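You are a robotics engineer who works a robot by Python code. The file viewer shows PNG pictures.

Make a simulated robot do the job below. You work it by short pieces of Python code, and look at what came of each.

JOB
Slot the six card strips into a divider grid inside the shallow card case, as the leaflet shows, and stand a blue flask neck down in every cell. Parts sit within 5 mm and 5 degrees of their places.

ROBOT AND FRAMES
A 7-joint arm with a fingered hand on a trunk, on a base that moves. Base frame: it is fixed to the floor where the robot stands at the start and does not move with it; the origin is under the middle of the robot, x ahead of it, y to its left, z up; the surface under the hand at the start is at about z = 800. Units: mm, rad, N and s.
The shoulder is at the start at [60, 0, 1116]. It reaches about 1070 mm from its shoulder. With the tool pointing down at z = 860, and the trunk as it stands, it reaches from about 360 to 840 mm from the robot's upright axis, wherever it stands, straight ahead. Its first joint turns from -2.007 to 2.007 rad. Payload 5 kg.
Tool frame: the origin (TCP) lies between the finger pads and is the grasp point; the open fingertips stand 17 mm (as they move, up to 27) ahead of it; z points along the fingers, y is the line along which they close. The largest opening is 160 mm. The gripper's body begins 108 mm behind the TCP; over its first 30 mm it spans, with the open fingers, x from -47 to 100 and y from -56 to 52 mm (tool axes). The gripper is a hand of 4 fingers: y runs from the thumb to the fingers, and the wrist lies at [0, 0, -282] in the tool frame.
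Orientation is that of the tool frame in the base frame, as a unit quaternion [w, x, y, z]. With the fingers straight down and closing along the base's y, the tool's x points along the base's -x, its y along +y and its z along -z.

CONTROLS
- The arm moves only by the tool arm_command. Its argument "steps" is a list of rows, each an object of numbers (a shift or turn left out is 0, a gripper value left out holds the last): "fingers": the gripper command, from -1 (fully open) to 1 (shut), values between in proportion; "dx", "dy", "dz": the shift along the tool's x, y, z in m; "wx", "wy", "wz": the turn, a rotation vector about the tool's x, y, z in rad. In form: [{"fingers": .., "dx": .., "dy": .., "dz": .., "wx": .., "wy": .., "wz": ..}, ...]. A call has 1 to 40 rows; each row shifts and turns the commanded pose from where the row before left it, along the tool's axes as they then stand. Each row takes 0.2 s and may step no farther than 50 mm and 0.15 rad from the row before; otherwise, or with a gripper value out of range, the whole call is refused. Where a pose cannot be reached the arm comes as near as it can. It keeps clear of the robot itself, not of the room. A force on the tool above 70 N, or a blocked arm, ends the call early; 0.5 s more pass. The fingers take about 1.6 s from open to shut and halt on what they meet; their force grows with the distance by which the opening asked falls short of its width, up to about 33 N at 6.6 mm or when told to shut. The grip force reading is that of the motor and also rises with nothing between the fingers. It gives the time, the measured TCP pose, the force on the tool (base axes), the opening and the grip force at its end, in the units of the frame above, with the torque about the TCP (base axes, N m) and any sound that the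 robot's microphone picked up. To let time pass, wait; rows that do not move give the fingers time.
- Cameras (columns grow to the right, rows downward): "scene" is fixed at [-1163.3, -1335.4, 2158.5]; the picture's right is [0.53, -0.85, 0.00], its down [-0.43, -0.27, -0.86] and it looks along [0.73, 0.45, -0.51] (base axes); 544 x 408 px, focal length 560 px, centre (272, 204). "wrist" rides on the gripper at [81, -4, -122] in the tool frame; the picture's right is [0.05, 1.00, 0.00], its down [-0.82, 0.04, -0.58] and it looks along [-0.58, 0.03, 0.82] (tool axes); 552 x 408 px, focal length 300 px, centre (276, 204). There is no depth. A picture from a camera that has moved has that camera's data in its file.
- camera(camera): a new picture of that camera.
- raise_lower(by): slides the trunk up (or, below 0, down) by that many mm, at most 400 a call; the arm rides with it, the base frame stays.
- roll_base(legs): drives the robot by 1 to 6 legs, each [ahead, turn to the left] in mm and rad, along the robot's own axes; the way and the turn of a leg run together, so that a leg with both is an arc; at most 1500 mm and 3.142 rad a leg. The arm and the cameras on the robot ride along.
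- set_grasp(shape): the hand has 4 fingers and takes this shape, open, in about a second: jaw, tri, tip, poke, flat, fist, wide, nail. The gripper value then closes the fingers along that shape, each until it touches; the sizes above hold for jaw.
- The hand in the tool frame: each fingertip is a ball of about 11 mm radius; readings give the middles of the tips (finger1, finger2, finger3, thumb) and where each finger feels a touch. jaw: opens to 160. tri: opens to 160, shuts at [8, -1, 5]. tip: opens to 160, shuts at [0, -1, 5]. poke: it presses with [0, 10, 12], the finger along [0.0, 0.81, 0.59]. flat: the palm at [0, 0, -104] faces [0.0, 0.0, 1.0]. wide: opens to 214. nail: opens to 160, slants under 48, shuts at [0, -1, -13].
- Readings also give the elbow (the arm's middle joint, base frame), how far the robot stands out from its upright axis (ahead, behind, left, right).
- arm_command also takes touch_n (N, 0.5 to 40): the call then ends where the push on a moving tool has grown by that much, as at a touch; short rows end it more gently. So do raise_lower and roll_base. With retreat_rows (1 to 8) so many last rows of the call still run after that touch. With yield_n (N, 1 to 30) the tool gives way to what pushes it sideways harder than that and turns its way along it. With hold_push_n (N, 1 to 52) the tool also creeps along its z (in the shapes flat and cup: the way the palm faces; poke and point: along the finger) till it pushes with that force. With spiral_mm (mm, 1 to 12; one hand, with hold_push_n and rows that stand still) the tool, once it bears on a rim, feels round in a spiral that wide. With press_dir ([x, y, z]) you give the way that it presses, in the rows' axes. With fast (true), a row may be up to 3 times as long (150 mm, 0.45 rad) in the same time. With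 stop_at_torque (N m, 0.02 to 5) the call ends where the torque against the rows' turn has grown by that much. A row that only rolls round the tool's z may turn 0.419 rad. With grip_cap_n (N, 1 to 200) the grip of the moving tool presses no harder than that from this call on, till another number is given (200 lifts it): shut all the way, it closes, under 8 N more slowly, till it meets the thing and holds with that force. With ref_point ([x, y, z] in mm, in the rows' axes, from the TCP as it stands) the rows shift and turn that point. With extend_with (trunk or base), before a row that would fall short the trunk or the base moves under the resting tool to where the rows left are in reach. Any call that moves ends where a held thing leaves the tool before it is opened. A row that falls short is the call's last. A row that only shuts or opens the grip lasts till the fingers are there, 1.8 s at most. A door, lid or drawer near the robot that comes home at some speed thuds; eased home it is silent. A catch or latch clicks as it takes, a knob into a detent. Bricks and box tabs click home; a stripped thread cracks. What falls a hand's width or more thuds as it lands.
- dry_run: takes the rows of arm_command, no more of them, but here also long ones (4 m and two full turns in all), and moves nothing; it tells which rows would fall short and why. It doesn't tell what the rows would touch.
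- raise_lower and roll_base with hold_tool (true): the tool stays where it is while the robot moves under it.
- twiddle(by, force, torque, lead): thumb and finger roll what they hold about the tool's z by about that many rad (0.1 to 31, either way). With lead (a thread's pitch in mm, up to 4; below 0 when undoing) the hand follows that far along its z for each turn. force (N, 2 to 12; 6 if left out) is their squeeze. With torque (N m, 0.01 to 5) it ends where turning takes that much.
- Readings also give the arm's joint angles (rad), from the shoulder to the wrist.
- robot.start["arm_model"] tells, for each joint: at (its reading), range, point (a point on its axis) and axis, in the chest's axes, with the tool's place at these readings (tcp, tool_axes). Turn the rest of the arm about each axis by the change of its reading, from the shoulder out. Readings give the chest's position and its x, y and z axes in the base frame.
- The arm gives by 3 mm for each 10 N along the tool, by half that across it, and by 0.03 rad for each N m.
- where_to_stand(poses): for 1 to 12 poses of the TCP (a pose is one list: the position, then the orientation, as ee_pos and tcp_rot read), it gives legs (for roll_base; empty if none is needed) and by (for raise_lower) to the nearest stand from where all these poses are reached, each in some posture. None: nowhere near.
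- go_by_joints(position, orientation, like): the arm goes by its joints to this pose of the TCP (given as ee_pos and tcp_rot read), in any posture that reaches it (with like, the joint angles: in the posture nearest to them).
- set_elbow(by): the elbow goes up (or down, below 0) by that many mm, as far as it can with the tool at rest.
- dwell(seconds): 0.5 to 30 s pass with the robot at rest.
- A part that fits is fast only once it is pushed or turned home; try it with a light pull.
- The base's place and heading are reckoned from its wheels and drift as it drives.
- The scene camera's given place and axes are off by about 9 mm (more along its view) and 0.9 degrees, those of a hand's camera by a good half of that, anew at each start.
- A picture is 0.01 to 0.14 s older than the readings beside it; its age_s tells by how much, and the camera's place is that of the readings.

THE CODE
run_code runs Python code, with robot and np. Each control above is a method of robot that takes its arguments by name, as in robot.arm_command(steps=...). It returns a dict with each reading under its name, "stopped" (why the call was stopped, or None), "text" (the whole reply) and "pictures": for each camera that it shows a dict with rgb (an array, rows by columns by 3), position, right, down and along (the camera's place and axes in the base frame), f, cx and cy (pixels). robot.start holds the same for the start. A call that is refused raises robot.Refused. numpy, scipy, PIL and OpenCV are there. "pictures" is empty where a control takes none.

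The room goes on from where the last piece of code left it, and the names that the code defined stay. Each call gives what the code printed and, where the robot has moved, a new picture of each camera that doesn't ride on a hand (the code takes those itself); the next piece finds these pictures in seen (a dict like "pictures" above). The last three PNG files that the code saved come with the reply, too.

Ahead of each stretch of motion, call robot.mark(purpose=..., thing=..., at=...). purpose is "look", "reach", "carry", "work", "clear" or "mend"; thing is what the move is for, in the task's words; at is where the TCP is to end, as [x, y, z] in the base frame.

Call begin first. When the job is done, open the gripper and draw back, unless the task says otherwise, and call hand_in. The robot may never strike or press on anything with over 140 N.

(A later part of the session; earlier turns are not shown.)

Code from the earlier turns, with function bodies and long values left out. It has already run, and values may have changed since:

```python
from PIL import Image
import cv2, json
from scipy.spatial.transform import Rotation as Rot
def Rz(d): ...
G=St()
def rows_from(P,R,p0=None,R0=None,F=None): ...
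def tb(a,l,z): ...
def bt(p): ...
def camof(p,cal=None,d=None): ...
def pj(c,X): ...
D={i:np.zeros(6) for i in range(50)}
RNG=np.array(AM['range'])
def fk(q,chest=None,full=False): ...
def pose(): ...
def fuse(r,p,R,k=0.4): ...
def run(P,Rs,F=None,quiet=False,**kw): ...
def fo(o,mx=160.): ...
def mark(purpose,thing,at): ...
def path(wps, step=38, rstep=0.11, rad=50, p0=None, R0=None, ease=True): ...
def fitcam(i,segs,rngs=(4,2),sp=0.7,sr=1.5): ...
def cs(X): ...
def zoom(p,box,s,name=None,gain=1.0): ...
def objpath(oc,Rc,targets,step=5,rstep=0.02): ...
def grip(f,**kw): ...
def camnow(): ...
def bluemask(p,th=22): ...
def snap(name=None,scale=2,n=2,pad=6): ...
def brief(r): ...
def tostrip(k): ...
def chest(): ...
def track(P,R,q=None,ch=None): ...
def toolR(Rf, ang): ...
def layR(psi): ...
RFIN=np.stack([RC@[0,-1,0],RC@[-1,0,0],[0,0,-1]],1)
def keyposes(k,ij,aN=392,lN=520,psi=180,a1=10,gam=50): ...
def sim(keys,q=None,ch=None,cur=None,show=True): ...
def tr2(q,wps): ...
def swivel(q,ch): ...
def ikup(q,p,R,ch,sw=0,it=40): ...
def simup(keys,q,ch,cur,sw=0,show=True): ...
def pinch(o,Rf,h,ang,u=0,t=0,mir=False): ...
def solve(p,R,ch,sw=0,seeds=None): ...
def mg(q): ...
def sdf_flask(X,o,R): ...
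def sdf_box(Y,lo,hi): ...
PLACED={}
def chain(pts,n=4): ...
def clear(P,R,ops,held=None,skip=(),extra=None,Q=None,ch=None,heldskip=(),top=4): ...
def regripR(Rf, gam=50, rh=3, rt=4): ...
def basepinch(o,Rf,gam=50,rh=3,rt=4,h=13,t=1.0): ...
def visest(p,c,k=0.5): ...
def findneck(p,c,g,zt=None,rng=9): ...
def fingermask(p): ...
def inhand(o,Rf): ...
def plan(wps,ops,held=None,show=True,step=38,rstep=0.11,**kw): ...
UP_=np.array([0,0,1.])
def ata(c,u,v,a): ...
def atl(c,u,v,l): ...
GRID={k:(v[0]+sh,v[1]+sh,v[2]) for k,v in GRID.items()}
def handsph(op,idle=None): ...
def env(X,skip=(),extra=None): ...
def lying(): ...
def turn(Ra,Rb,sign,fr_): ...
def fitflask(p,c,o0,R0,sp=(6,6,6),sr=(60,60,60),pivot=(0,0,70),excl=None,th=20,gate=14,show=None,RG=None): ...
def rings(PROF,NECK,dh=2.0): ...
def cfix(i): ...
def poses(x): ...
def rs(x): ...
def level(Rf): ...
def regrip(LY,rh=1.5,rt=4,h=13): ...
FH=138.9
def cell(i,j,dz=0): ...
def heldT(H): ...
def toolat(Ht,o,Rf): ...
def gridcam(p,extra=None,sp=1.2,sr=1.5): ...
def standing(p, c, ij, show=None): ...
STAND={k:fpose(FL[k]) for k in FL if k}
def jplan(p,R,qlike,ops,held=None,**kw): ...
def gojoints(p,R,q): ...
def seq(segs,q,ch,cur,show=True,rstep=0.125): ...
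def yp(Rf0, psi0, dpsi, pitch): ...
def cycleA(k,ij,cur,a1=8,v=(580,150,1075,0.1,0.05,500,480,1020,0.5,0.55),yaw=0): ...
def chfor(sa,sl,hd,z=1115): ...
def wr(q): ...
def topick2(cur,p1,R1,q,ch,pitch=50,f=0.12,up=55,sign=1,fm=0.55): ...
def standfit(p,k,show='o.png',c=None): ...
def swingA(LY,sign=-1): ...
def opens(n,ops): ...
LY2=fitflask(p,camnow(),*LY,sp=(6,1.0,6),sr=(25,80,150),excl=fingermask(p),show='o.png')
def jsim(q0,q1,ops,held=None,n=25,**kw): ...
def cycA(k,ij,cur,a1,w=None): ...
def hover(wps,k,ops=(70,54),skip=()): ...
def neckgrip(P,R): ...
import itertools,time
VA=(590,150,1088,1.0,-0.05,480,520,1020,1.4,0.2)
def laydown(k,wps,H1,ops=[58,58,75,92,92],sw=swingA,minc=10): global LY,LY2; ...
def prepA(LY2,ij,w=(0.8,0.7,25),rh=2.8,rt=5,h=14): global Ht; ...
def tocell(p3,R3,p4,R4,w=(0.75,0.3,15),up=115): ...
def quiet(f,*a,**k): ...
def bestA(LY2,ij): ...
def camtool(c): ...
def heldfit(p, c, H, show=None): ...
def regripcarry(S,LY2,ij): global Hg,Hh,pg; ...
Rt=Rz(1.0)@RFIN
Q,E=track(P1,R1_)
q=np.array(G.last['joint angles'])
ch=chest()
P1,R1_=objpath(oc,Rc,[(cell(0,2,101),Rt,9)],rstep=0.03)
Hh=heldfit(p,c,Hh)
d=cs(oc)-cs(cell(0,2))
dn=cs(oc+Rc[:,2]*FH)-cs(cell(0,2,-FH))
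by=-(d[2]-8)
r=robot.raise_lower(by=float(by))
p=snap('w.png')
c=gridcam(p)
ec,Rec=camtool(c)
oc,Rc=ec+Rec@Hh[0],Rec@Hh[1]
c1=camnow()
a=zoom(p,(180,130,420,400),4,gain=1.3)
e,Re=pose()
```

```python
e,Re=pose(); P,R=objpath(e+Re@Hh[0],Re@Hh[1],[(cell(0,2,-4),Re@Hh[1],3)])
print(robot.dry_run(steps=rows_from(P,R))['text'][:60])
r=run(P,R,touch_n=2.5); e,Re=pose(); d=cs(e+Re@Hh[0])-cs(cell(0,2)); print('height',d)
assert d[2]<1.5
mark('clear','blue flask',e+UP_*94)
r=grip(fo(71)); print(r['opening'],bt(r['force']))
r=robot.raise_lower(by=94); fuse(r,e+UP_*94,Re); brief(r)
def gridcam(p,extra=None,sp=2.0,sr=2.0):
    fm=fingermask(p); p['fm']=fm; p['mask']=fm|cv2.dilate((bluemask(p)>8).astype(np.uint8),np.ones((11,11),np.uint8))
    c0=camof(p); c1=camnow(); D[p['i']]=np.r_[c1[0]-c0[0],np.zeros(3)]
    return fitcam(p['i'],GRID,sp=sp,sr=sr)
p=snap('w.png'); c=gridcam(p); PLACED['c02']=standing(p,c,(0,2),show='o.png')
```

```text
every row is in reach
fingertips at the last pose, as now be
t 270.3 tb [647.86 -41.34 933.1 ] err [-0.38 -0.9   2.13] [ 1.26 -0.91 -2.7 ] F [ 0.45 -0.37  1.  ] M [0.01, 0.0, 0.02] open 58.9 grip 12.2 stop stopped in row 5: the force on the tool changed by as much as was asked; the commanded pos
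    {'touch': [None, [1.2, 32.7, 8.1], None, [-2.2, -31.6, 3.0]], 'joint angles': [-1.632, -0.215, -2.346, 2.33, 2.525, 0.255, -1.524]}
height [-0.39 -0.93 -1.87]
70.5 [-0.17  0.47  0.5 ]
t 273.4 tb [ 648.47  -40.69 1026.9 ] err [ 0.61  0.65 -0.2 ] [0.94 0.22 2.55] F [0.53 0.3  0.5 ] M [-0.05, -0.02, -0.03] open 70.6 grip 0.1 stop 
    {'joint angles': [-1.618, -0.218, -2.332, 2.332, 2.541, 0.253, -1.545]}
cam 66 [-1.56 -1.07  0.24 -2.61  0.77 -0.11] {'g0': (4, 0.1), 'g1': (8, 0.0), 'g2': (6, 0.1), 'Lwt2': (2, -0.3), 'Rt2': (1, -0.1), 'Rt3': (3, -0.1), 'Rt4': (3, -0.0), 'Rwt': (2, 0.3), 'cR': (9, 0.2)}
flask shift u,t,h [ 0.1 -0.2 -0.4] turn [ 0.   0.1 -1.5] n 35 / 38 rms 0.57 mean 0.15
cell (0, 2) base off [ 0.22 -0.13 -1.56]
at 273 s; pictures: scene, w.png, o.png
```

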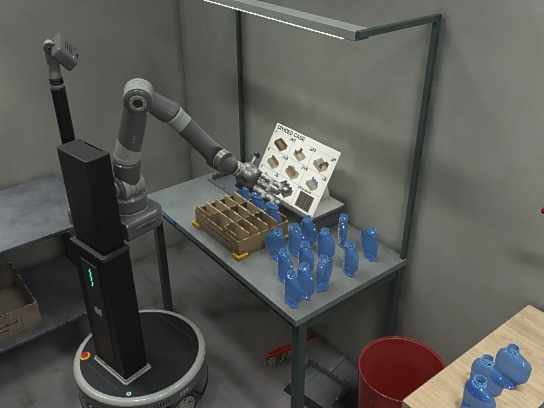

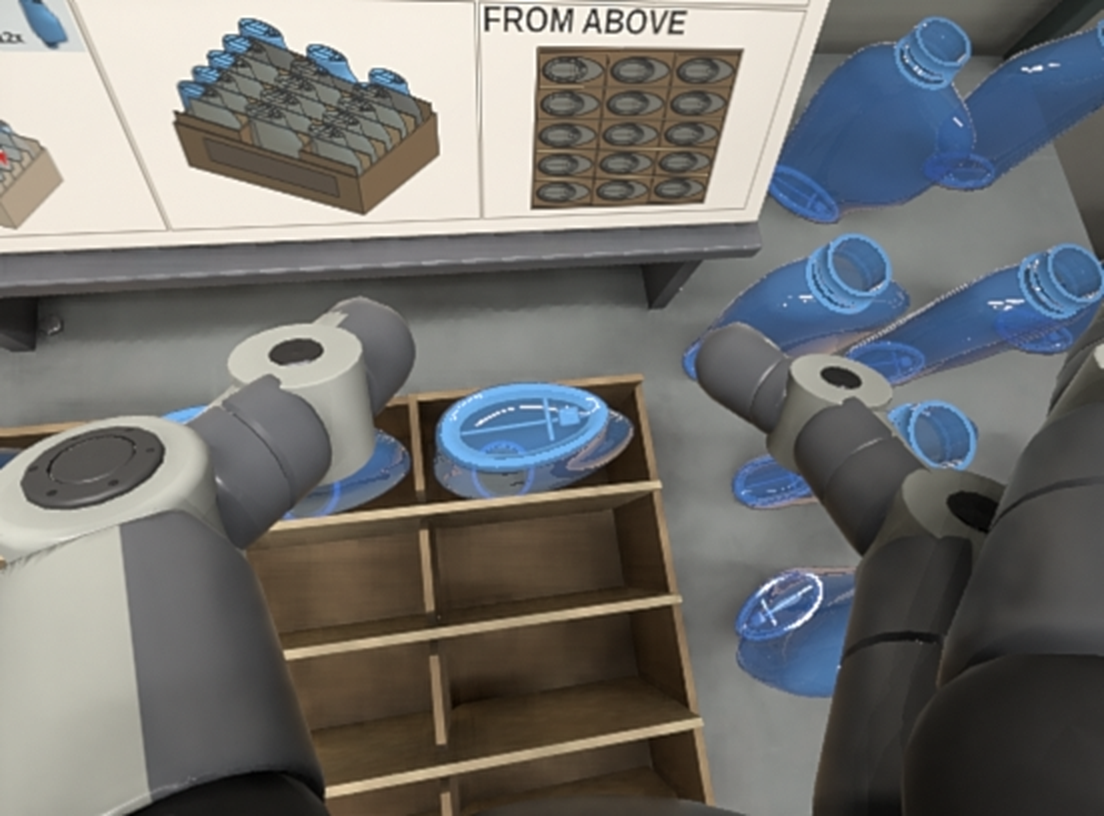

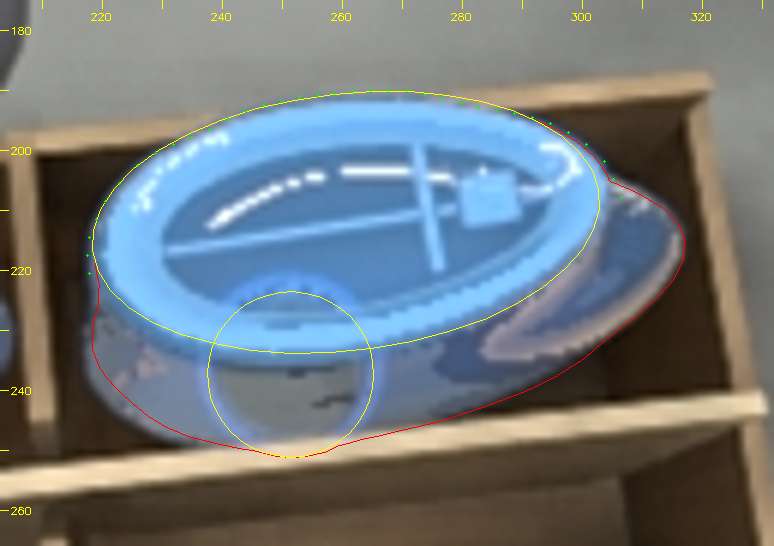

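```python
q=np.array(G.last['joint angles']); ch=chest(); G.idle=(116,124)
p1,R1=pinch(*STAND[6],130.5,0,mir=True)
for up in (80,110):
  for sw in (10,0,-15,-30):
    qe,e=ikup(np.array([1.01,0.66,-0.26,1.28,-0.24,1.45,-3.]),p1+UP_*up,R1,ch,sw,100); print(up,sw,end=' ')
    X=jsim(q,qe,60)
print(X[::2].round().tolist())
```

```text
80 10 to [ 1.    0.66 -0.28  1.29 -0.23  1.44 -3.  ] dev 297 sink 0 top 1311 [(63.9, 'f2', 6, 24), (65.5, 'th', 6, 24), (67.1, 'th', 'c02', 0), (73.9, 'f3', 3, 24)]
80 0 to [ 1.17  0.65 -0.    1.29 -0.41  1.43 -2.89] dev 280 sink 0 top 1295 [(64.0, 'f2', 6, 24), (65.5, 'th', 6, 24), (67.1, 'th', 'c02', 0), (73.9, 'f3', 3, 24)]
80 -15 to [ 1.42  0.68  0.41  1.29 -0.69  1.46 -2.74] dev 257 sink 2 top 1274 [(59.8, 'f2', 3, 22), (59.8, 'th', 6, 23), (63.9, 'f2', 6, 24), (67.1, 'th', 'c02', 0)]
80 -30 to [ 1.62  0.77  0.76  1.29 -0.97  1.53 -2.61] dev 235 sink 27 top 1256 [(34.3, 'th', 4, 20), (35.6, 'th', 3, 21), (39.7, 'f2', 3, 22), (43.0, 'f2', 'c02', 19)]
110 10 to [ 1.    0.64 -0.28  1.24 -0.27  1.52 -3.03] dev 309 sink 0 top 1323 [(67.1, 'th', 'c02', 0), (74.7, 'th', 'c01', 0), (75.1, 'f2', 'c02', 0), (85.1, 'f3', 3, 0)]
110 0 to [ 1.17  0.63 -0.    1.24 -0.44  1.51 -2.92] dev 295 sink 0 top 1307 [(67.1, 'th', 'c02', 0), (74.7, 'th', 'c01', 0), (75.1, 'f2', 'c02', 0), (85.1, 'f3', 3, 0)]
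110 -15 to [ 1.42  0.66  0.41  1.24 -0.71  1.54 -2.77] dev 273 sink 0 top 1286 [(67.1, 'th', 'c02', 0), (74.7, 'th', 'c01', 0), (75.1, 'f2', 'c02', 0), (85.1, 'f3', 3, 0)]
110 -30 to [ 1.62  0.75  0.77  1.24 -0.99  1.61 -2.66] dev 253 sink 12 top 1267 [(56.8, 'th', 4, 20), (61.0, 'th', 3, 21), (66.2, 'f2', 'c02', 19), (67.1, 'th', 'c02', 0)]
[[648.0, -42.0, 1026.0], [692.0, -53.0, 1137.0], [720.0, -37.0, 1222.0], [741.0, -7.0, 1263.0], [757.0, 22.0, 1259.0], [763.0, 35.0, 1220.0], [755.0, 29.0, 1162.0], [732.0, 3.0, 1104.0], [698.0, -37.0, 1056.0], [657.0, -91.0, 1026.0], [611.0, -157.0, 1014.0], [557.0, -235.0, 1021.0], [484.0, -323.0, 1046.0]]
at 273 s; pictures: none, as the robot has not moved
```

```python
cur=pose(); segs=dict(cycA(6,(1,2),cur,0)); P,R=path(segs['topick'],38,0.125)
for sw in (15,30):
    qg,e=ikup(np.array([-0.25,0.45,-1.15,2.41,1.97,0.85,-1.03]),*cur,ch,sw,100); Q,E=track(P,R,qg,ch); print('sw',sw,qg,Q[-1],E.max())
    for i in (3,6,9,12,15):
        print(i,bt(P[i]).round(),end=' '); X=jsim(q,Q[i],65)
```

```text
sw 15 [-0.22  0.29 -1.07  2.34  1.92  0.6  -0.88] [ 1.02  0.66 -0.24  1.28 -0.26  1.44 -2.99] 0.0003508556520646082
3 [ 626.  -79. 1034.] to [ 0.07  0.36 -1.02  2.22  1.42  0.98 -1.16] dev 145 sink 0 top 1175 [(67.1, 'th', 'c02', 0), (73.5, 'th', 'c01', 0), (75.7, 'f2', 'c02', 0), (85.1, 'f3', 3, 0)]
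6 [ 607. -112. 1039.] to [ 0.3   0.44 -0.95  2.06  1.1   1.27 -1.44] dev 194 sink 0 top 1222 [(67.1, 'th', 'c02', 0), (73.5, 'th', 'c01', 0), (75.7, 'f2', 'c02', 0), (85.1, 'f3', 3, 0)]
9 [ 588. -144. 1045.] to [ 0.49  0.52 -0.86  1.85  0.82  1.49 -1.72] dev 242 sink 0 top 1268 [(67.1, 'th', 'c02', 0), (73.5, 'th', 'c01', 0), (75.7, 'f2', 'c02', 0), (85.1, 'f3', 3, 0)]
12 [ 569. -177. 1049.] to [ 0.64  0.59 -0.77  1.64  0.57  1.65 -2.  ] dev 285 sink 0 top 1308 [(67.1, 'th', 'c02', 0), (73.5, 'th', 'c01', 0), (75.7, 'f2', 'c02', 0), (77.1, 'th', 3, 24)]
15 [ 550. -209. 1045.] to [ 0.75  0.65 -0.69  1.46  0.35  1.75 -2.27] dev 318 sink 0 top 1336 [(67.1, 'th', 'c02', 0), (73.5, 'th', 'c01', 0), (74.5, 'th', 3, 24), (75.7, 'f2', 'c02', 0)]
sw 30 [-0.44  0.52 -1.36  2.34  1.8   0.85 -0.76] [ 1.01  0.66 -0.26  1.29 -0.25  1.44 -3.  ] 0.0007998382836365439
3 [ 626.  -79. 1034.] to [-0.08  0.49 -1.23  2.22  1.43  1.15 -1.18] dev 165 sink 0 top 1194 [(67.1, 'th', 'c02', 0), (73.5, 'th', 'c01', 0), (75.7, 'f2', 'c02', 0), (85.1, 'f3', 3, 0)]
6 [ 607. -112. 1039.] to [ 0.19  0.52 -1.1   2.06  1.12  1.38 -1.49] dev 206 sink 0 top 1235 [(67.1, 'th', 'c02', 0), (73.5, 'th', 'c01', 0), (75.7, 'f2', 'c02', 0), (85.1, 'f3', 3, 0)]
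9 [ 588. -144. 1045.] to [ 0.41  0.57 -0.98  1.85  0.84  1.57 -1.78] dev 251 sink 0 top 1278 [(67.1, 'th', 'c02', 0), (73.5, 'th', 'c01', 0), (75.7, 'f2', 'c02', 0), (85.1, 'f3', 3, 0)]
12 [ 569. -177. 1049.] to [ 0.58  0.63 -0.87  1.64  0.59  1.72 -2.05] dev 291 sink 0 top 1315 [(67.1, 'th', 'c02', 0), (73.5, 'th', 'c01', 0), (75.7, 'f2', 'c02', 0), (77.1, 'th', 3, 24)]
15 [ 550. -209. 1045.] to [ 0.69  0.68 -0.78  1.46  0.38  1.8  -2.32] dev 323 sink 0 top 1343 [(67.1, 'th', 'c02', 0), (73.5, 'th', 'c01', 0), (74.5, 'th', 3, 24), (75.7, 'f2', 'c02', 0)]
at 273 s; pictures: none, as the robot has not moved
```

```python
rng=np.random.default_rng(0); res=[]; t0=time.time()
def viaP(x):
    Ra=Rz(x[4])@Rot.from_rotvec(tb(0,1,0)*np.radians(x[3])).as_matrix()@cur[1]; pa=cur[0]+tb(*x[:3])
    pm=(pa+p1)/2; pm[2]=1055
    return [(pa,Ra,70),(pm,turn(Ra,R1,1,0.5),80),(p1+UP_*80,R1)]
while time.time()-t0<60:
    x=rng.uniform([-90,-60,0,-10,-30],[40,80,70,45,30]); P,R=path(viaP(x),38,0.125)
    Q,E=track(P,R,q,ch)
    if E.max()<0.003 and Q[-1,1]>0:
        m=np.minimum(Q-RNG[:,0],RNG[:,1]-Q)[:,:6].min(); dq=np.abs(np.diff(np.vstack([q,Q]),axis=0)).max()
        res.append((len(P),round(dq,2),round(m,2),round(Q[:,5].min(),2),x.round()))
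print(len(res))
for r_ in sorted(res,key=lambda r:r[0]+30*r[1]-20*min(r[2],0.1))[:12]: print(r_)
```

```text
0
at 273 s; pictures: none, as the robot has not moved
```

```python
from scipy.optimize import minimize
def jcost(qm,det=False):
    PR=[fk(q+(qm-q)*t,ch) for t in np.linspace(0,1,9)]; X=np.array([x[0] for x in PR])
    L=np.linalg.norm(np.diff(X,axis=0),axis=1).sum()+np.linalg.norm(X[-1]-(p1+UP_*80))
    A=sum(Rot.from_matrix(a[1].T@b[1]).magnitude() for a,b in zip(PR[:-1],PR[1:]))+Rot.from_matrix(PR[-1][1].T@R1).magnitude()
    pen=2000*max(0,0.3-qm[1])+2000*max(0,0.55-qm[5])+10*max(0,1020-X[:,2].min())+2000*max(0,qm[3]-2.45)+2000*max(0,-1.2-qm[0])+5*max(0,bt(X[-1])[0]-660)
    if det: print(round(L),round(A,2),round(pen,1))
    return L+100*A+pen
best=None
for q0 in ([-0.22,0.29,-1.07,2.34,1.92,0.6,-0.88],[-1.0,0.35,-1.8,2.3,1.6,0.6,-0.9],[0.3,0.44,-0.95,2.06,1.1,1.27,-1.44]):
    o=minimize(jcost,np.array(q0),method='Powell',options=dict(maxfev=4000)); qm=o.x; jcost(qm,True)
    X=jsim(q,qm,65); pm,Rm=fk(qm,ch); print(X[::4].round().tolist())
    s=cycA(6,(1,2),(pm,Rm),0,(0.9,0.8,30)); s[0]=('topick',[((pm+p1+UP_*80)/2+UP_*15,turn(Rm,R1,1,0.5),80),(p1+UP_*80,R1)]); seq(s[:2],qm,ch,(pm,Rm))
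    if best is None or o.fun<best[0]: best=(o.fun,qm)
```

```text
391 3.15 0.0
to [-0.53  0.3  -1.62  2.45  2.24  0.55 -0.5 ] dev 56 sink 0 top 1111 [(67.1, 'th', 'c02', 0), (73.5, 'th', 'c01', 0), (75.7, 'f2', 'c02', 0), (85.1, 'f3', 3, 0)]
[[648.0, -42.0, 1026.0], [634.0, -72.0, 1065.0], [616.0, -97.0, 1092.0], [597.0, -118.0, 1108.0], [577.0, -137.0, 1110.0], [555.0, -155.0, 1099.0], [530.0, -172.0, 1076.0]]
topick   34 [ 1.01  0.66 -0.26  1.29 -0.24  1.44 -3.  ] sw 9 margin 0.0 j 7 err 0.0 maxdq 0.16
pick     4 [ 1.02  0.74 -0.24  1.37 -0.16  1.25 -2.94] sw 9 margin 0.01 j 7 err 0.0 maxdq 0.07
391 3.15 0.0
to [-0.53  0.3  -1.63  2.45  2.24  0.55 -0.5 ] dev 56 sink 0 top 1111 [(67.1, 'th', 'c02', 0), (73.5, 'th', 'c01', 0), (75.7, 'f2', 'c02', 0), (85.1, 'f3', 3, 0)]
[[648.0, -42.0, 1026.0], [634.0, -72.0, 1065.0], [617.0, -97.0, 1092.0], [598.0, -117.0, 1108.0], [578.0, -136.0, 1110.0], [556.0, -154.0, 1100.0], [531.0, -171.0, 1076.0]]
topick   33 [ 1.01  0.66 -0.26  1.29 -0.24  1.44 -3.  ] sw 9 margin 0.0 j 7 err 0.0 maxdq 0.17
pick     4 [ 1.02  0.74 -0.24  1.37 -0.16  1.25 -2.94] sw 9 margin 0.01 j 7 err 0.0 maxdq 0.07
391 3.15 0
to [-0.52  0.3  -1.62  2.45  2.25  0.55 -0.5 ] dev 56 sink 0 top 1111 [(67.1, 'th', 'c02', 0), (73.5, 'th', 'c01', 0), (75.7, 'f2', 'c02', 0), (85.1, 'f3', 3, 0)]
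[[648.0, -42.0, 1026.0], [634.0, -72.0, 1065.0], [616.0, -97.0, 1092.0], [598.0, -118.0, 1108.0], [578.0, -137.0, 1110.0], [556.0, -154.0, 1099.0], [530.0, -172.0, 1075.0]]
topick   33 [ 1.01  0.66 -0.26  1.29 -0.24  1.44 -3.  ] sw 9 margin 0.0 j 7 err 0.0 maxdq 0.17
pick     4 [ 1.02  0.74 -0.24  1.37 -0.16  1.25 -2.94] sw 9 margin 0.01 j 7 err 0.0 maxdq 0.07
at 273 s; pictures: none, as the robot has not moved
```

```python
def angdir(Ra,Rb,sign):
    v=Rot.from_matrix(Rb@Ra.T).as_rotvec(); a=np.linalg.norm(v); return a if np.sign(v[2])==sign else 2*np.pi-a
def jcost(qm,det=False):
    PR=[fk(q+(qm-q)*t,ch) for t in np.linspace(0,1,9)]; X=np.array([x[0] for x in PR])
    L=np.linalg.norm(np.diff(X,axis=0),axis=1).sum()+np.linalg.norm(X[-1]-(p1+UP_*80))
    A=sum(Rot.from_matrix(a[1].T@b[1]).magnitude() for a,b in zip(PR[:-1],PR[1:]))+angdir(PR[-1][1],R1,1)
    pen=2000*max(0,0.3-qm[1])+2000*max(0,0.55-qm[5])+10*max(0,1020-X[:,2].min())+2000*max(0,qm[3]-2.45)+2000*max(0,-1.2-qm[0])+5*max(0,bt(X[-1])[0]-660)
    if det: print(round(L),round(A,2),round(pen,1))
    return L+100*A+pen
o=minimize(jcost,np.array([-0.53,0.3,-1.62,2.45,2.24,0.55,-1.5]),method='Powell',options=dict(maxfev=4000)); qm=o.x; jcost(qm,True)
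X=jsim(q,qm,65); pm,Rm=fk(qm,ch); print(X[::4].round().tolist())
s=cycA(6,(1,2),(pm,Rm),0,(0.9,0.8,30)); s[0]=('topick',[((pm+p1+UP_*80)/2+UP_*10,turn(Rm,R1,1,0.5),80),(p1+UP_*80,R1)]); qq,cc,oo=seq(s,qm,ch,(pm,Rm))
print(clear(oo[0][0],oo[0][1],60,Q=oo[0][2],ch=ch),clear(oo[1][0],oo[1][1],54,top=6))
```

```text
396 3.47 0
to [-0.8   0.3  -1.85  2.45  1.94  0.55 -1.6 ] dev 45 sink 0 top 1108 [(67.1, 'th', 'c02', 0), (73.5, 'th', 'c01', 0), (75.7, 'f2', 'c02', 0), (85.1, 'f3', 3, 0)]
[[648.0, -42.0, 1026.0], [636.0, -65.0, 1061.0], [622.0, -82.0, 1087.0], [606.0, -95.0, 1103.0], [590.0, -105.0, 1108.0], [572.0, -114.0, 1102.0], [550.0, -122.0, 1084.0]]
topick   23 [-1.5  -0.31 -2.57  1.77 -0.53  1.04 -2.57] sw -11 margin 0.0 j 2 err 0.234 maxdq 0.28
pick     4 [-1.48 -0.31 -2.57  1.92 -0.51  0.82 -2.46] sw -10 margin 0.0 j 2 err 0.285 maxdq 0.07
carry    38 [-1.92  1.52 -0.77  1.57 -0.76  1.63  0.33] sw 52 margin 0.0 j 1 err 0.272 maxdq 0.39
swing    26 [-1.05  1.37 -1.4   1.84  0.13  2.85  0.33] sw 75 margin 0.01 j 6 err 0.001 maxdq 0.16
regrip   3 [-1.06  1.54 -1.36  1.84  0.29  2.86  0.31] sw 81 margin 0.0 j 6 err 0.0 maxdq 0.08
tocell   23 [-0.48  1.29 -1.83  2.44  1.53  1.8  -0.71] sw 79 margin 0.01 j 6 err 0.0 maxdq 0.14
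place    5 [-0.43  1.44 -1.51  2.49  1.88  1.8  -0.82] sw 82 margin 0.07 j 4 err 0.0 maxdq 0.09
out      3 [-0.46  1.34 -1.71  2.47  1.66  1.8  -0.76] sw 80 margin 0.07 j 4 err 0.0 maxdq 0.11
[(63.9, 'f2', 6, 22), (65.1, 'th', 6, 21), (73.8, 'f3', 3, 22), (83.9, 'th', 10, 22)] [(2.7, 'f3', 3, 3), (7.2, 'f2', 6, 3), (7.2, 'th', 6, 3), (41.4, 'th', 10, 3), (61.9, 'f1', 3, 3), (64.1, 'f2', 3, 3)]
at 273 s; pictures: none, as the robot has not moved
```

```python
for lim in (-0.4,-0.1):
    def jc(qm): return jcost(qm)+2000*max(0,lim-qm[0])+2000*max(0,0.36-qm[1])
    o=minimize(jc,np.array([lim,0.36,-1.3,2.45,2.0,0.55,-1.5]),method='Powell',options=dict(maxfev=4000)); qm=o.x; jcost(qm,True)
    X=jsim(q,qm,65); pm,Rm=fk(qm,ch); print(X[::4].round().tolist())
    s=cycA(6,(1,2),(pm,Rm),0,(0.9,0.8,30)); s[0]=('topick',[((pm+p1+UP_*80)/2+UP_*10,turn(Rm,R1,1,0.5),80),(p1+UP_*80,R1)]); qq,cc,oo=seq(s,qm,ch,(pm,Rm))
    print(oo[0][2][:,1].min(),clear(oo[0][0],oo[0][1],60,Q=oo[0][2],ch=ch))
for a1,yw in itertools.product((0,-4,-8),(0,6,12)):
    pp,RR=pinch(STAND[6][0],Rz(yw)@STAND[6][1],130.5,a1,mir=True); G.idle=(100,112,124); print(a1,yw,clear([pp],[RR],54,skip=(6,),top=2))
```

```text
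401 3.63 0
to [-0.4   0.36 -1.5   2.45  2.24  0.55 -2.13] dev 74 sink 0 top 1113 [(67.1, 'th', 'c02', 0), (73.5, 'th', 'c01', 0), (75.7, 'th', 3, 24), (75.7, 'f2', 'c02', 0)]
[[648.0, -42.0, 1026.0], [634.0, -73.0, 1069.0], [616.0, -99.0, 1099.0], [597.0, -120.0, 1112.0], [576.0, -140.0, 1108.0], [552.0, -159.0, 1087.0], [522.0, -178.0, 1051.0]]
topick   22 [ 1.05  0.66 -0.2   1.29 -0.28  1.44 -2.97] sw 7 margin 0.03 j 7 err 0.0 maxdq 0.19
pick     4 [ 1.05  0.73 -0.19  1.37 -0.2   1.24 -2.91] sw 7 margin 0.04 j 7 err 0.0 maxdq 0.07
carry    38 [-1.28  1.27  0.05  1.57 -1.76  2.2   0.57] sw -3 margin 0.01 j 7 err 0.001 maxdq 0.2
swing    26 [-0.63  0.76 -0.63  1.84  0.38  1.71  1.38] sw 24 margin 0.08 j 6 err 0.001 maxdq 0.15
regrip   3 [-0.62  0.9  -0.59  1.84  0.52  1.6   1.33] sw 26 margin 0.73 j 4 err 0.001 maxdq 0.07
tocell   23 [-0.28  0.02 -1.11  2.44  2.01  0.39 -1.02] sw 1 margin 0.12 j 4 err 0.001 maxdq 0.47
place    5 [-0.09  0.55 -0.99  2.49  2.13  1.   -1.26] sw 26 margin 0.07 j 4 err 0.0 maxdq 0.18
out      3 [-0.24  0.26 -1.13  2.47  2.04  0.68 -1.11] sw 14 margin 0.07 j 4 err 0.0 maxdq 0.16
0.2636865555652896 [(63.9, 'f2', 6, 21), (64.4, 'th', 6, 19), (73.8, 'f3', 3, 21), (74.1, 'th', 3, 2)]
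412 3.7 0.0
to [-0.1   0.36 -1.27  2.38  2.26  0.55 -2.34] dev 95 sink 0 top 1125 [(59.9, 'th', 3, 24), (67.1, 'th', 'c02', 0), (73.5, 'th', 'c01', 0), (75.7, 'f2', 'c02', 0)]
[[648.0, -42.0, 1026.0], [634.0, -82.0, 1077.0], [615.0, -115.0, 1111.0], [595.0, -143.0, 1125.0], [573.0, -170.0, 1116.0], [546.0, -196.0, 1086.0], [511.0, -220.0, 1037.0]]
topick   21 [ 1.02  0.66 -0.24  1.28 -0.26  1.44 -2.99] sw 9 margin 0.01 j 7 err 0.0 maxdq 0.19
pick     4 [ 1.03  0.74 -0.22  1.37 -0.17  1.24 -2.93] sw 9 margin 0.02 j 7 err 0.0 maxdq 0.07
carry    38 [-1.29  1.27  0.04  1.57 -1.75  2.19  0.57] sw -2 margin 0.0 j 7 err 0.001 maxdq 0.2
swing    26 [-0.66  0.77 -0.67  1.84  0.39  1.73  1.35] sw 26 margin 0.08 j 6 err 0.001 maxdq 0.15
regrip   3 [-0.64  0.91 -0.62  1.84  0.53  1.63  1.31] sw 28 margin 0.73 j 4 err 0.001 maxdq 0.07
tocell   23 [-0.32  0.02 -1.15  2.44  2.01  0.39 -1.01] sw 1 margin 0.12 j 4 err 0.001 maxdq 0.48
place    5 [-0.11  0.57 -1.01  2.49  2.12  1.01 -1.24] sw 27 margin 0.07 j 4 err 0.0 maxdq 0.19
out      3 [-0.26  0.28 -1.16  2.47  2.03  0.7  -1.09] sw 15 margin 0.07 j 4 err 0.0 maxdq 0.16
0.31418683045359225 [(62.7, 'th', 3, 0), (63.8, 'th', 6, 16), (63.9, 'f2', 6, 20), (73.8, 'f3', 3, 20)]
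0 0 [(3.2, 'f3', 3, 0), (41.4, 'th', 10, 0)]
0 6 [(14.3, 'f3', 3, 0), (41.3, 'th', 10, 0)]
0 12 [(26.2, 'f3', 3, 0), (42.2, 'th', 10, 0)]
-4 0 [(4.0, 'f3', 3, 0), (41.6, 'th', 10, 0)]
-4 6 [(15.1, 'f3', 3, 0), (41.2, 'th', 10, 0)]
-4 12 [(26.7, 'f3', 3, 0), (41.6, 'th', 10, 0)]
-8 0 [(5.2, 'f3', 3, 0), (41.8, 'th', 10, 0)]
-8 6 [(16.1, 'f3', 3, 0), (41.0, 'th', 10, 0)]
-8 12 [(27.1, 'f3', 3, 0), (41.1, 'th', 10, 0)]
at 273 s; pictures: none, as the robot has not moved
```

```python
def cycA(k,ij,cur,a1,w=None,yaw=7):
    segs=cycleA(k,ij,cur,a1,VA,yaw=yaw); d=dict(segs); p3,R3=d['regrip'][0]; p4,R4=d['place'][0]
    if w: d['tocell']=tocell(p3,R3,p4,R4,w)
    return list(d.items())
qm=np.array([-0.35,0.37,-1.45,2.42,2.24,0.56,-2.13]); X=jsim(q,qm,65); pm,Rm=fk(qm,ch)
p1,R1=pinch(STAND[6][0],Rz(7)@STAND[6][1],130.5,0,mir=True)
s=cycA(6,(1,2),(pm,Rm),0,(0.9,0.8,30)); s[0]=('topick',[((pm+p1+UP_*80)/2+UP_*10,turn(Rm,R1,1,0.5),80),(p1+UP_*80,R1)]); qq,cc,oo=seq(s,qm,ch,(pm,Rm))
assert max(x[3].max() for x in oo[:4])<0.003
mark('reach','blue flask',p1)
r=gojoints(pm,Rm,qm)
cur=pose(); p=hover([((cur[0]+p1+UP_*80)/2+UP_*10,turn(cur[1],R1,1,0.5),80),(p1+UP_*80,R1)],6)
p1,R1=pinch(STAND[6][0],Rz(7)@STAND[6][1],130.5,0,mir=True); G.idle=(100,112,124)
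P,R,ok,cl=plan([(p1,R1)],54,step=28,top=6)
```

```text
to [-0.35  0.37 -1.45  2.42  2.24  0.56 -2.13] dev 80 sink 0 top 1120 [(67.1, 'th', 'c02', 0), (72.4, 'th', 3, 24), (73.5, 'th', 'c01', 0), (75.7, 'f2', 'c02', 0)]
topick   23 [ 1.19  0.65  0.03  1.28 -0.43  1.43 -3.  ] sw -1 margin 0.0 j 7 err 0.0 maxdq 0.17
pick     4 [ 1.2   0.73  0.04  1.37 -0.37  1.23 -2.92] sw -2 margin 0.02 j 7 err 0.0 maxdq 0.07
carry    38 [-1.2   1.28  0.15  1.57 -1.9   2.31  0.54] sw -9 margin 0.02 j 7 err 0.001 maxdq 0.19
swing    26 [-0.3   0.66 -0.21  1.84  0.25  1.49  1.63] sw 7 margin 0.02 j 6 err 0.0 maxdq 0.15
regrip   3 [-0.3   0.8  -0.19  1.84  0.36  1.35  1.6 ] sw 8 margin 0.73 j 4 err 0.001 maxdq 0.07
tocell   23 [ 0.21  0.01 -0.62  2.44  2.02  0.38 -1.03] sw 0 margin 0.12 j 4 err 0.0 maxdq 0.41
place    5 [ 0.23  0.39 -0.63  2.49  2.27  0.84 -1.44] sw 13 margin 0.07 j 4 err 0.0 maxdq 0.13
out      3 [ 0.21  0.15 -0.64  2.48  2.17  0.55 -1.25] sw 5 margin 0.07 j 4 err 0.0 maxdq 0.14
t 277.7 tb [ 532.12 -182.9  1052.4 ] err [-0.8  -0.1  -0.43] [ 2.22 -0.91  0.9 ] F [-0.3  -0.64  0.  ] M [0.04, 0.0, 0.02] open 70.6 grip 0.1 stop 
    {'joint angles': [-0.358, 0.435, -1.48, 2.421, 2.173, 0.618, -2.054]}
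23 rows; every row is in reach | q [ 1.23  0.65  0.09  1.29 -0.47  1.43 -2.98] margin 0.02 [(62.9, 'f2', 6, 22), (64.4, 'th', 6, 20), (68.7, 'th', 3, 2), (77.1, 'f3', 3, 22)]
t 282.8 tb [ 483.72 -322.71 1016.6 ] err [-0.2   0.49  0.6 ] [-3.92 -0.79  4.57] F [-0.27  0.75 -0.2 ] M [-0.01, -0.01, -0.03] open 54.8 grip 0.0 stop 
    {'joint angles': [1.173, 0.646, 0.002, 1.288, -0.41, 1.424, -3.012]}
neck [ 484.28 -325.45  939.67] moved [ 0.4  -3.05  0.  ] score 78
flask shift u,t,h [-0.3 -0.4 -0. ] turn [ 0.1  0.1 -3. ] n 79 / 89 rms 0.55 mean -0.01
yaw -97.5 was -94.55595138854201
4 rows; every row is in reach | q [ 1.17  0.73 -0.    1.36 -0.34  1.24 -2.9 ] margin 0.01 [(7.3, 'f2', 6, 3), (7.3, 'th', 6, 3), (10.7, 'f3', 3, 3), (38.6, 'th', 10, 3), (65.4, 'th', 7, 3), (65.9, 'th', 9, 3)]
at 283 s; pictures: scene, w.png, o.png
```

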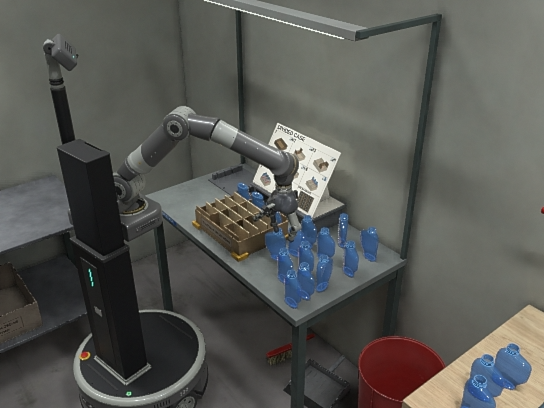

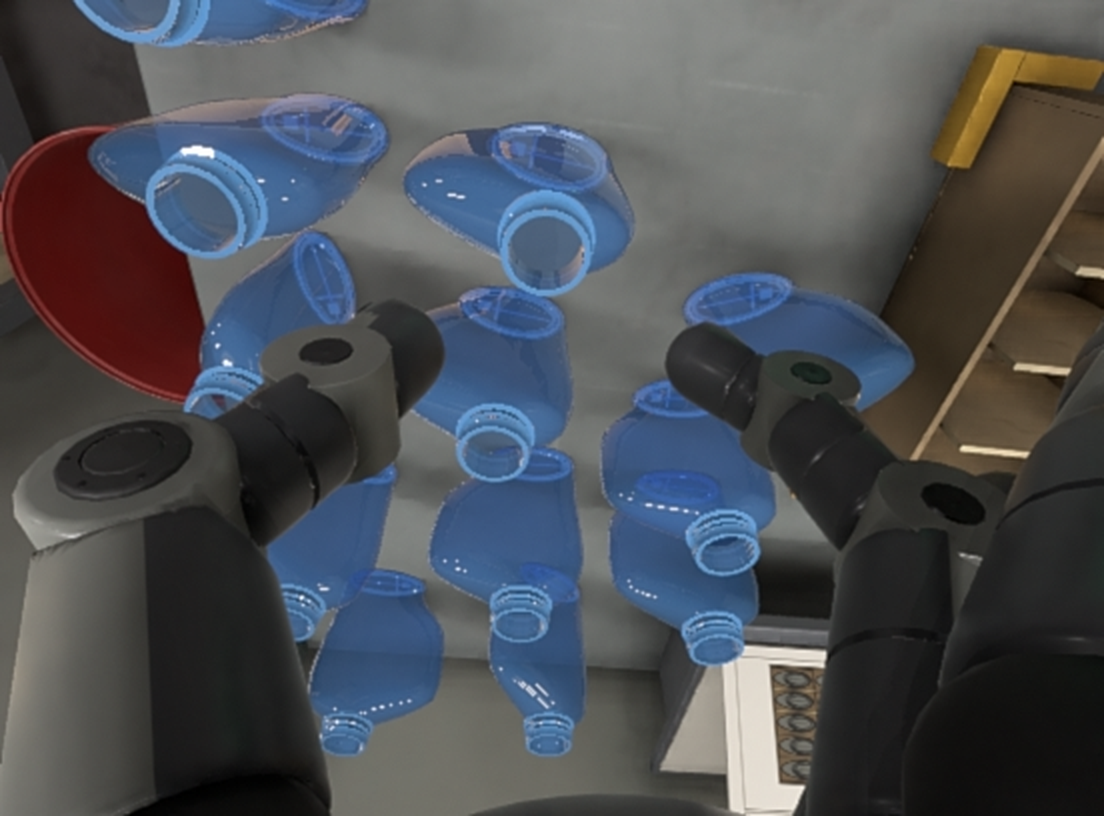

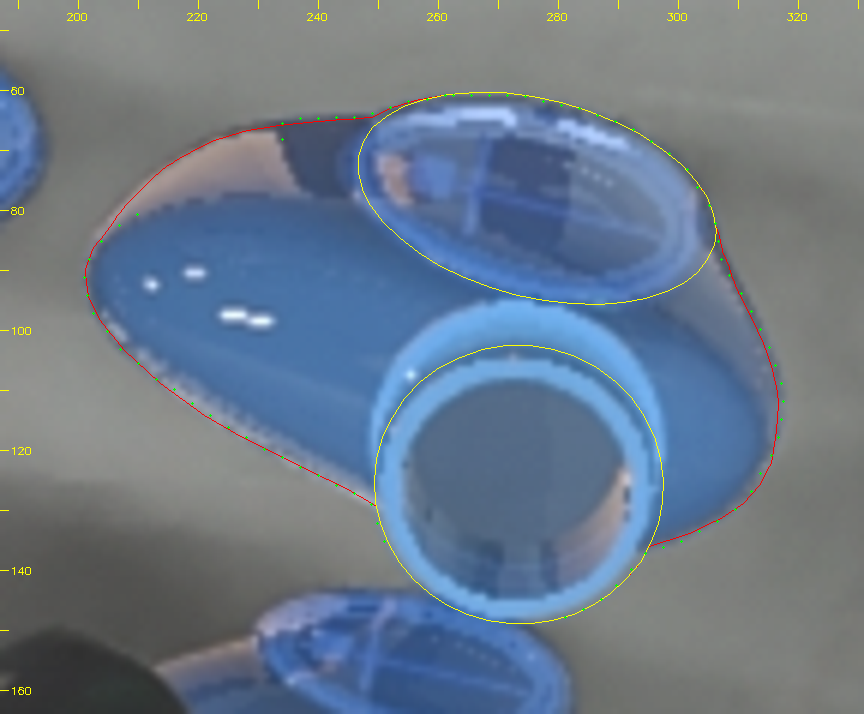

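```python
p6=p; c6=camnow()
r=neckgrip(P,R); H1=inhand(*STAND[6]); p=snap('w.png')
q=np.array(G.last['joint angles']); ch=chest(); res=[]
for fy1,fp1,fy2,fp2,a2 in itertools.product((1.0,),(0,-0.15,-0.3),(1.2,1.45),(0.0,0.2),(480,420)):
    v=(590,150,1088,fy1,fp1,a2,520,1020,fy2,fp2); s=cycleA(6,(1,2),pose(),0,v,yaw=7)[2:5]
    q2,cur2,o2=seq(s,q,ch,pose(),show=False); Q=np.vstack([x[2] for x in o2]); m=np.minimum(Q-RNG[:,0],RNG[:,1]-Q)[8:].min(); E=max(x[3].max() for x in o2)
    res.append((round(swivel(q2,ch)),round(float(m),2),round(float(E),3),len(o2[0][0]),v[3:6],v[8:]))
for x in sorted(res,reverse=True)[:16]: print(x)
```

```text
t 286.6 tb [ 483.66 -326.04  936.4 ] err [-0.36  0.09  0.1 ] [ 0.94  6.25 -0.46] F [-0.02  0.63 -0.6 ] M [-0.03, 0.01, -0.03] open 28.2 grip 14.3 stop 
    {'mean force': [0.08, 0.0, 0.26], 'touch': [None, [-0.4, 17.1, 8.4], None, [0.1, -16.7, 4.9]], 'joint angles': [1.175, 0.737, -0.002, 1.346, -0.347, 1.25, -2.901]}
(32, 0.09, 0.001, 41, (1.0, -0.3, 480), (1.45, 0.0))
(32, 0.09, 0.001, 41, (1.0, -0.3, 480), (1.2, 0.0))
(26, 0.08, 0.001, 41, (1.0, -0.15, 480), (1.45, 0.0))
(26, 0.07, 0.001, 41, (1.0, -0.15, 480), (1.2, 0.0))
(24, 0.07, 0.001, 39, (1.0, -0.3, 480), (1.45, 0.2))
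(23, 0.07, 0.001, 41, (1.0, -0.3, 420), (1.45, 0.0))
(23, 0.07, 0.001, 41, (1.0, -0.3, 420), (1.2, 0.0))
(23, 0.07, 0.001, 38, (1.0, -0.3, 480), (1.2, 0.2))
(21, 0.06, 0.001, 41, (1.0, 0, 480), (1.45, 0.0))
(21, 0.06, 0.001, 40, (1.0, 0, 480), (1.2, 0.0))
(19, 0.06, 0.001, 41, (1.0, -0.15, 420), (1.45, 0.0))
(19, 0.06, 0.001, 41, (1.0, -0.15, 420), (1.2, 0.0))
(18, 0.05, 0.001, 38, (1.0, -0.15, 480), (1.45, 0.2))
(17, 0.05, 0.001, 38, (1.0, -0.15, 480), (1.2, 0.2))
(16, 0.05, 0.001, 39, (1.0, -0.3, 420), (1.45, 0.2))
(15, 0.04, 0.001, 41, (1.0, 0, 420), (1.45, 0.0))
at 287 s; pictures: scene, w.png
```

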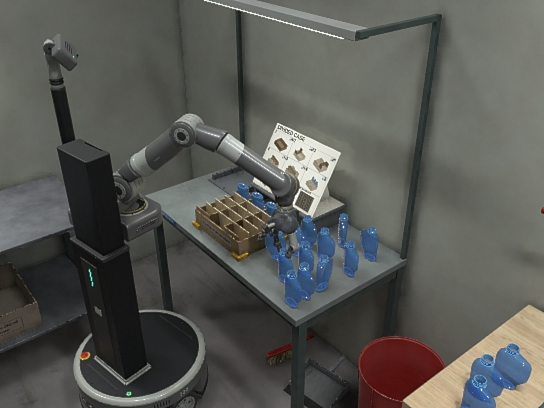

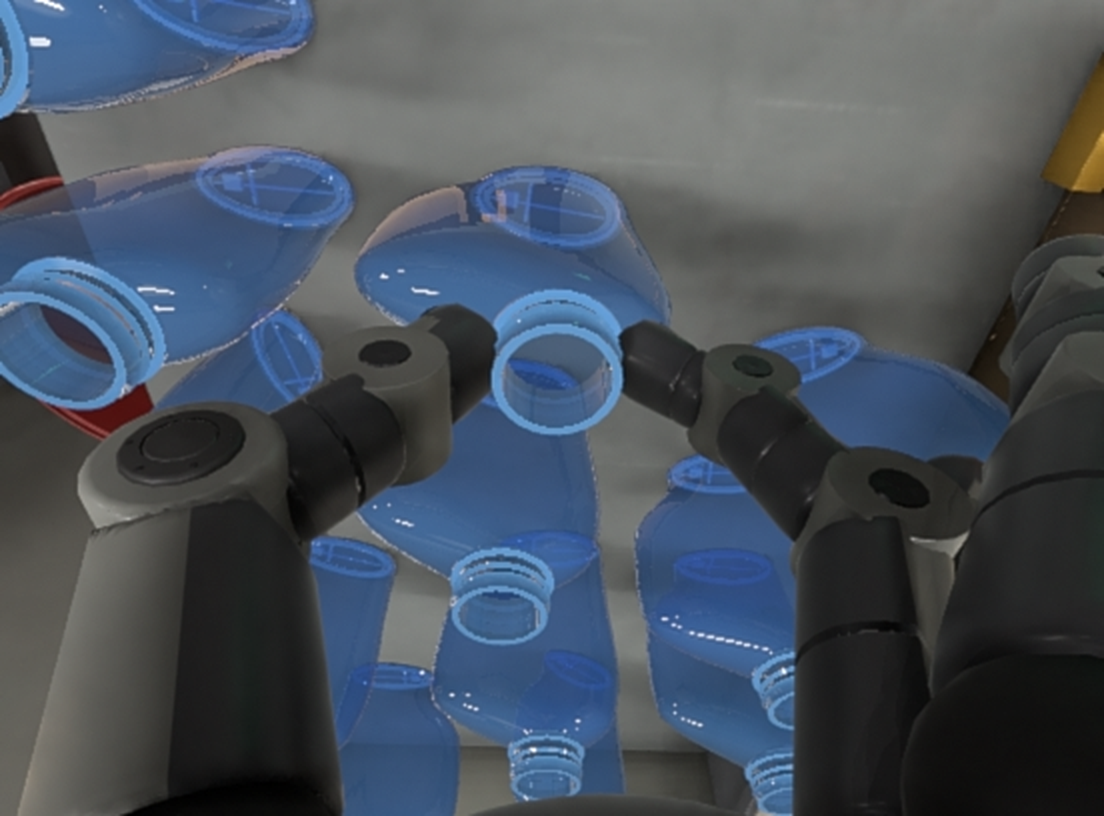

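```python
VA=(590,150,1088,1.0,-0.15,480,520,1020,1.3,0.2)
s=cycA(6,(1,2),pose(),0,(0.9,0.8,30))[2:]; qq,cc,oo=seq(s,q,ch,pose())
G.idle=(95,110); print(clear(oo[0][0],oo[0][1],27,H1,skip=(6,),heldskip=('table',),top=6))
print(oo[1][2][:10])
```

```text
carry    38 [-1.24  1.27  0.1   1.57 -1.83  2.25  0.56] sw -6 margin 0.01 j 7 err 0.001 maxdq 0.21
swing    26 [-0.48  0.7  -0.44  1.84  0.32  1.6   1.5 ] sw 16 margin 0.05 j 6 err 0.0 maxdq 0.15
regrip   3 [-0.48  0.84 -0.41  1.84  0.45  1.47  1.46] sw 17 margin 0.72 j 4 err 0.001 maxdq 0.07
tocell   23 [-0.05  0.01 -0.88  2.44  2.02  0.38 -1.02] sw 0 margin 0.12 j 4 err 0.001 maxdq 0.43
place    5 [ 0.04  0.47 -0.84  2.49  2.19  0.92 -1.34] sw 20 margin 0.07 j 4 err 0.0 maxdq 0.14
out      3 [-0.04  0.19 -0.91  2.48  2.11  0.6  -1.18] sw 9 margin 0.07 j 4 err 0.0 maxdq 0.16
[(11.3, 'f2', 'table', 37), (14.3, 'th', 'table', 37), (17.6, 'f3', 3, 0), (18.4, 'flask', 3, 6), (19.7, 'f1', 'table', 37), (19.8, 'flask', 10, 0)]
[[-1.25  1.25  0.08  1.55 -1.81  2.29  0.52]
 [-1.27  1.2   0.03  1.49 -1.77  2.39  0.43]
 [-1.27  1.18 -0.01  1.44 -1.74  2.46  0.37]
 [-1.24  1.19 -0.05  1.38 -1.7   2.52  0.35]
 [-1.21  1.2  -0.08  1.33 -1.68  2.58  0.33]
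 [-1.18  1.21 -0.11  1.28 -1.65  2.63  0.31]
 [-1.15  1.21 -0.14  1.24 -1.62  2.69  0.3 ]
 [-1.11  1.21 -0.17  1.2  -1.59  2.74  0.3 ]
 [-1.06  1.2  -0.18  1.18 -1.55  2.78  0.32]
 [-1.01  1.19 -0.19  1.16 -1.51  2.81  0.35]]
at 287 s; pictures: none, as the robot has not moved
```

```python
RL_=layR(140)
laydown(6,dict(s)['carry'],H1)
S,oo=prepA(LY2,(1,2),w=(0.9,0.8,30))
q=np.array(G.last['joint angles']); ch=chest(); print(swivel(q,ch),G.last['elbow'])
```

```text
38 rows; every row is in reach | q [-1.24  1.27  0.1   1.57 -1.83  2.25  0.56] margin 0.01 [(11.3, 'f2', 'table', 37), (14.3, 'th', 'table', 37), (17.6, 'f3', 3, 0), (18.4, 'flask', 3, 6), (19.7, 'f1', 'table', 37), (19.8, 'flask', 10, 0)]
t 294.7 tb [382.45 570.34 823.  ] err [ 2.95 -0.39 -1.39] [ 3.25 -4.39 -3.3 ] F [ 0.01 -0.32  0.4 ] M [0.01, 0.03, 0.0] open 27.7 grip 14.2 stop 
    {'touch': [None, [0.4, 15.5, 6.0], None, [1.6, -16.8, 4.1]], 'joint angles': [-1.262, 1.271, 0.063, 1.571, -1.789, 2.215, 0.572]}
down [ 0.22  1.14 -0.3 ] None
26 rows; every row is in reach | q [-0.59  0.74 -0.57  1.84  0.36  1.67  1.42] margin 0.07 [(14.2, 'f2', 'lying', 0), (16.2, 'th', 'lying', 0), (25.1, 'f2', 'table', 0), (30.8, 'th', 'table', 0)]
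t 302.8 tb [487.72 486.64 896.6 ] err [ 2.15 -0.23  0.58] [-7.51 -2.76 -1.17] F [ 0.08 -0.5   0.1 ] M [-0.01, -0.01, -0.01] open 90.6 grip 0.0 stop 
    {'joint angles': [-0.67, 0.778, -0.688, 1.831, 0.386, 1.744, 1.347]}
flask shift u,t,h [ 3.2 -0.1 -0.7] turn [-0.9 -2.8 -6.9] n 138 / 185 rms 0.51 mean -0.02
regrip   3 [-0.66  0.91 -0.65  1.86  0.55  1.64  1.32] sw 29 margin 0.7 j 4 err 0.0 maxdq 0.08
tocell   23 [-0.79 -0.31 -1.53  2.44 -0.12 -0.15  1.21] sw -19 margin 0.0 j 2 err 0.001 maxdq 1.06
place    5 [-1.75 -0.31 -2.56  2.5  -0.23 -0.55  1.53] sw -10 margin 0.0 j 2 err 0.052 maxdq 0.32
out      3 [-1.58 -0.17 -2.45  2.53 -0.54 -0.49  1.82] sw -6 margin 0.0 j 2 err 0.012 maxdq 0.15
regrip [(3.9, 'f1', 'table', 2), (6.2, 'th', 'table', 2), (7.8, 'th', 'lying', 2), (8.2, 'f2', 'lying', 2), (9.9, 'f2', 'table', 2)]
carry [(15.4, 'flask', 'c02', 21), (16.2, 'flask', 'case', 10), (48.6, 'f1', 'case', 5), (49.7, 'flask', 'c01', 21)]
place [(9.1, 'f3', 3, 4), (10.8, 'th', 'case', 4), (15.2, 'f3', 'case', 4), (18.4, 'f2', 'case', 4), (25.4, 'th', 'c02', 3)]
open [(9.1, 'f3', 3, 0), (10.2, 'th', 'case', 0), (15.2, 'f3', 'case', 0), (19.0, 'f2', 'case', 0), (26.4, 'th', 'c02', 0)]
26.465853638026278 [462.1, 273.5, 1368.7]
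at 303 s; pictures: scene, w.png, o.png
```

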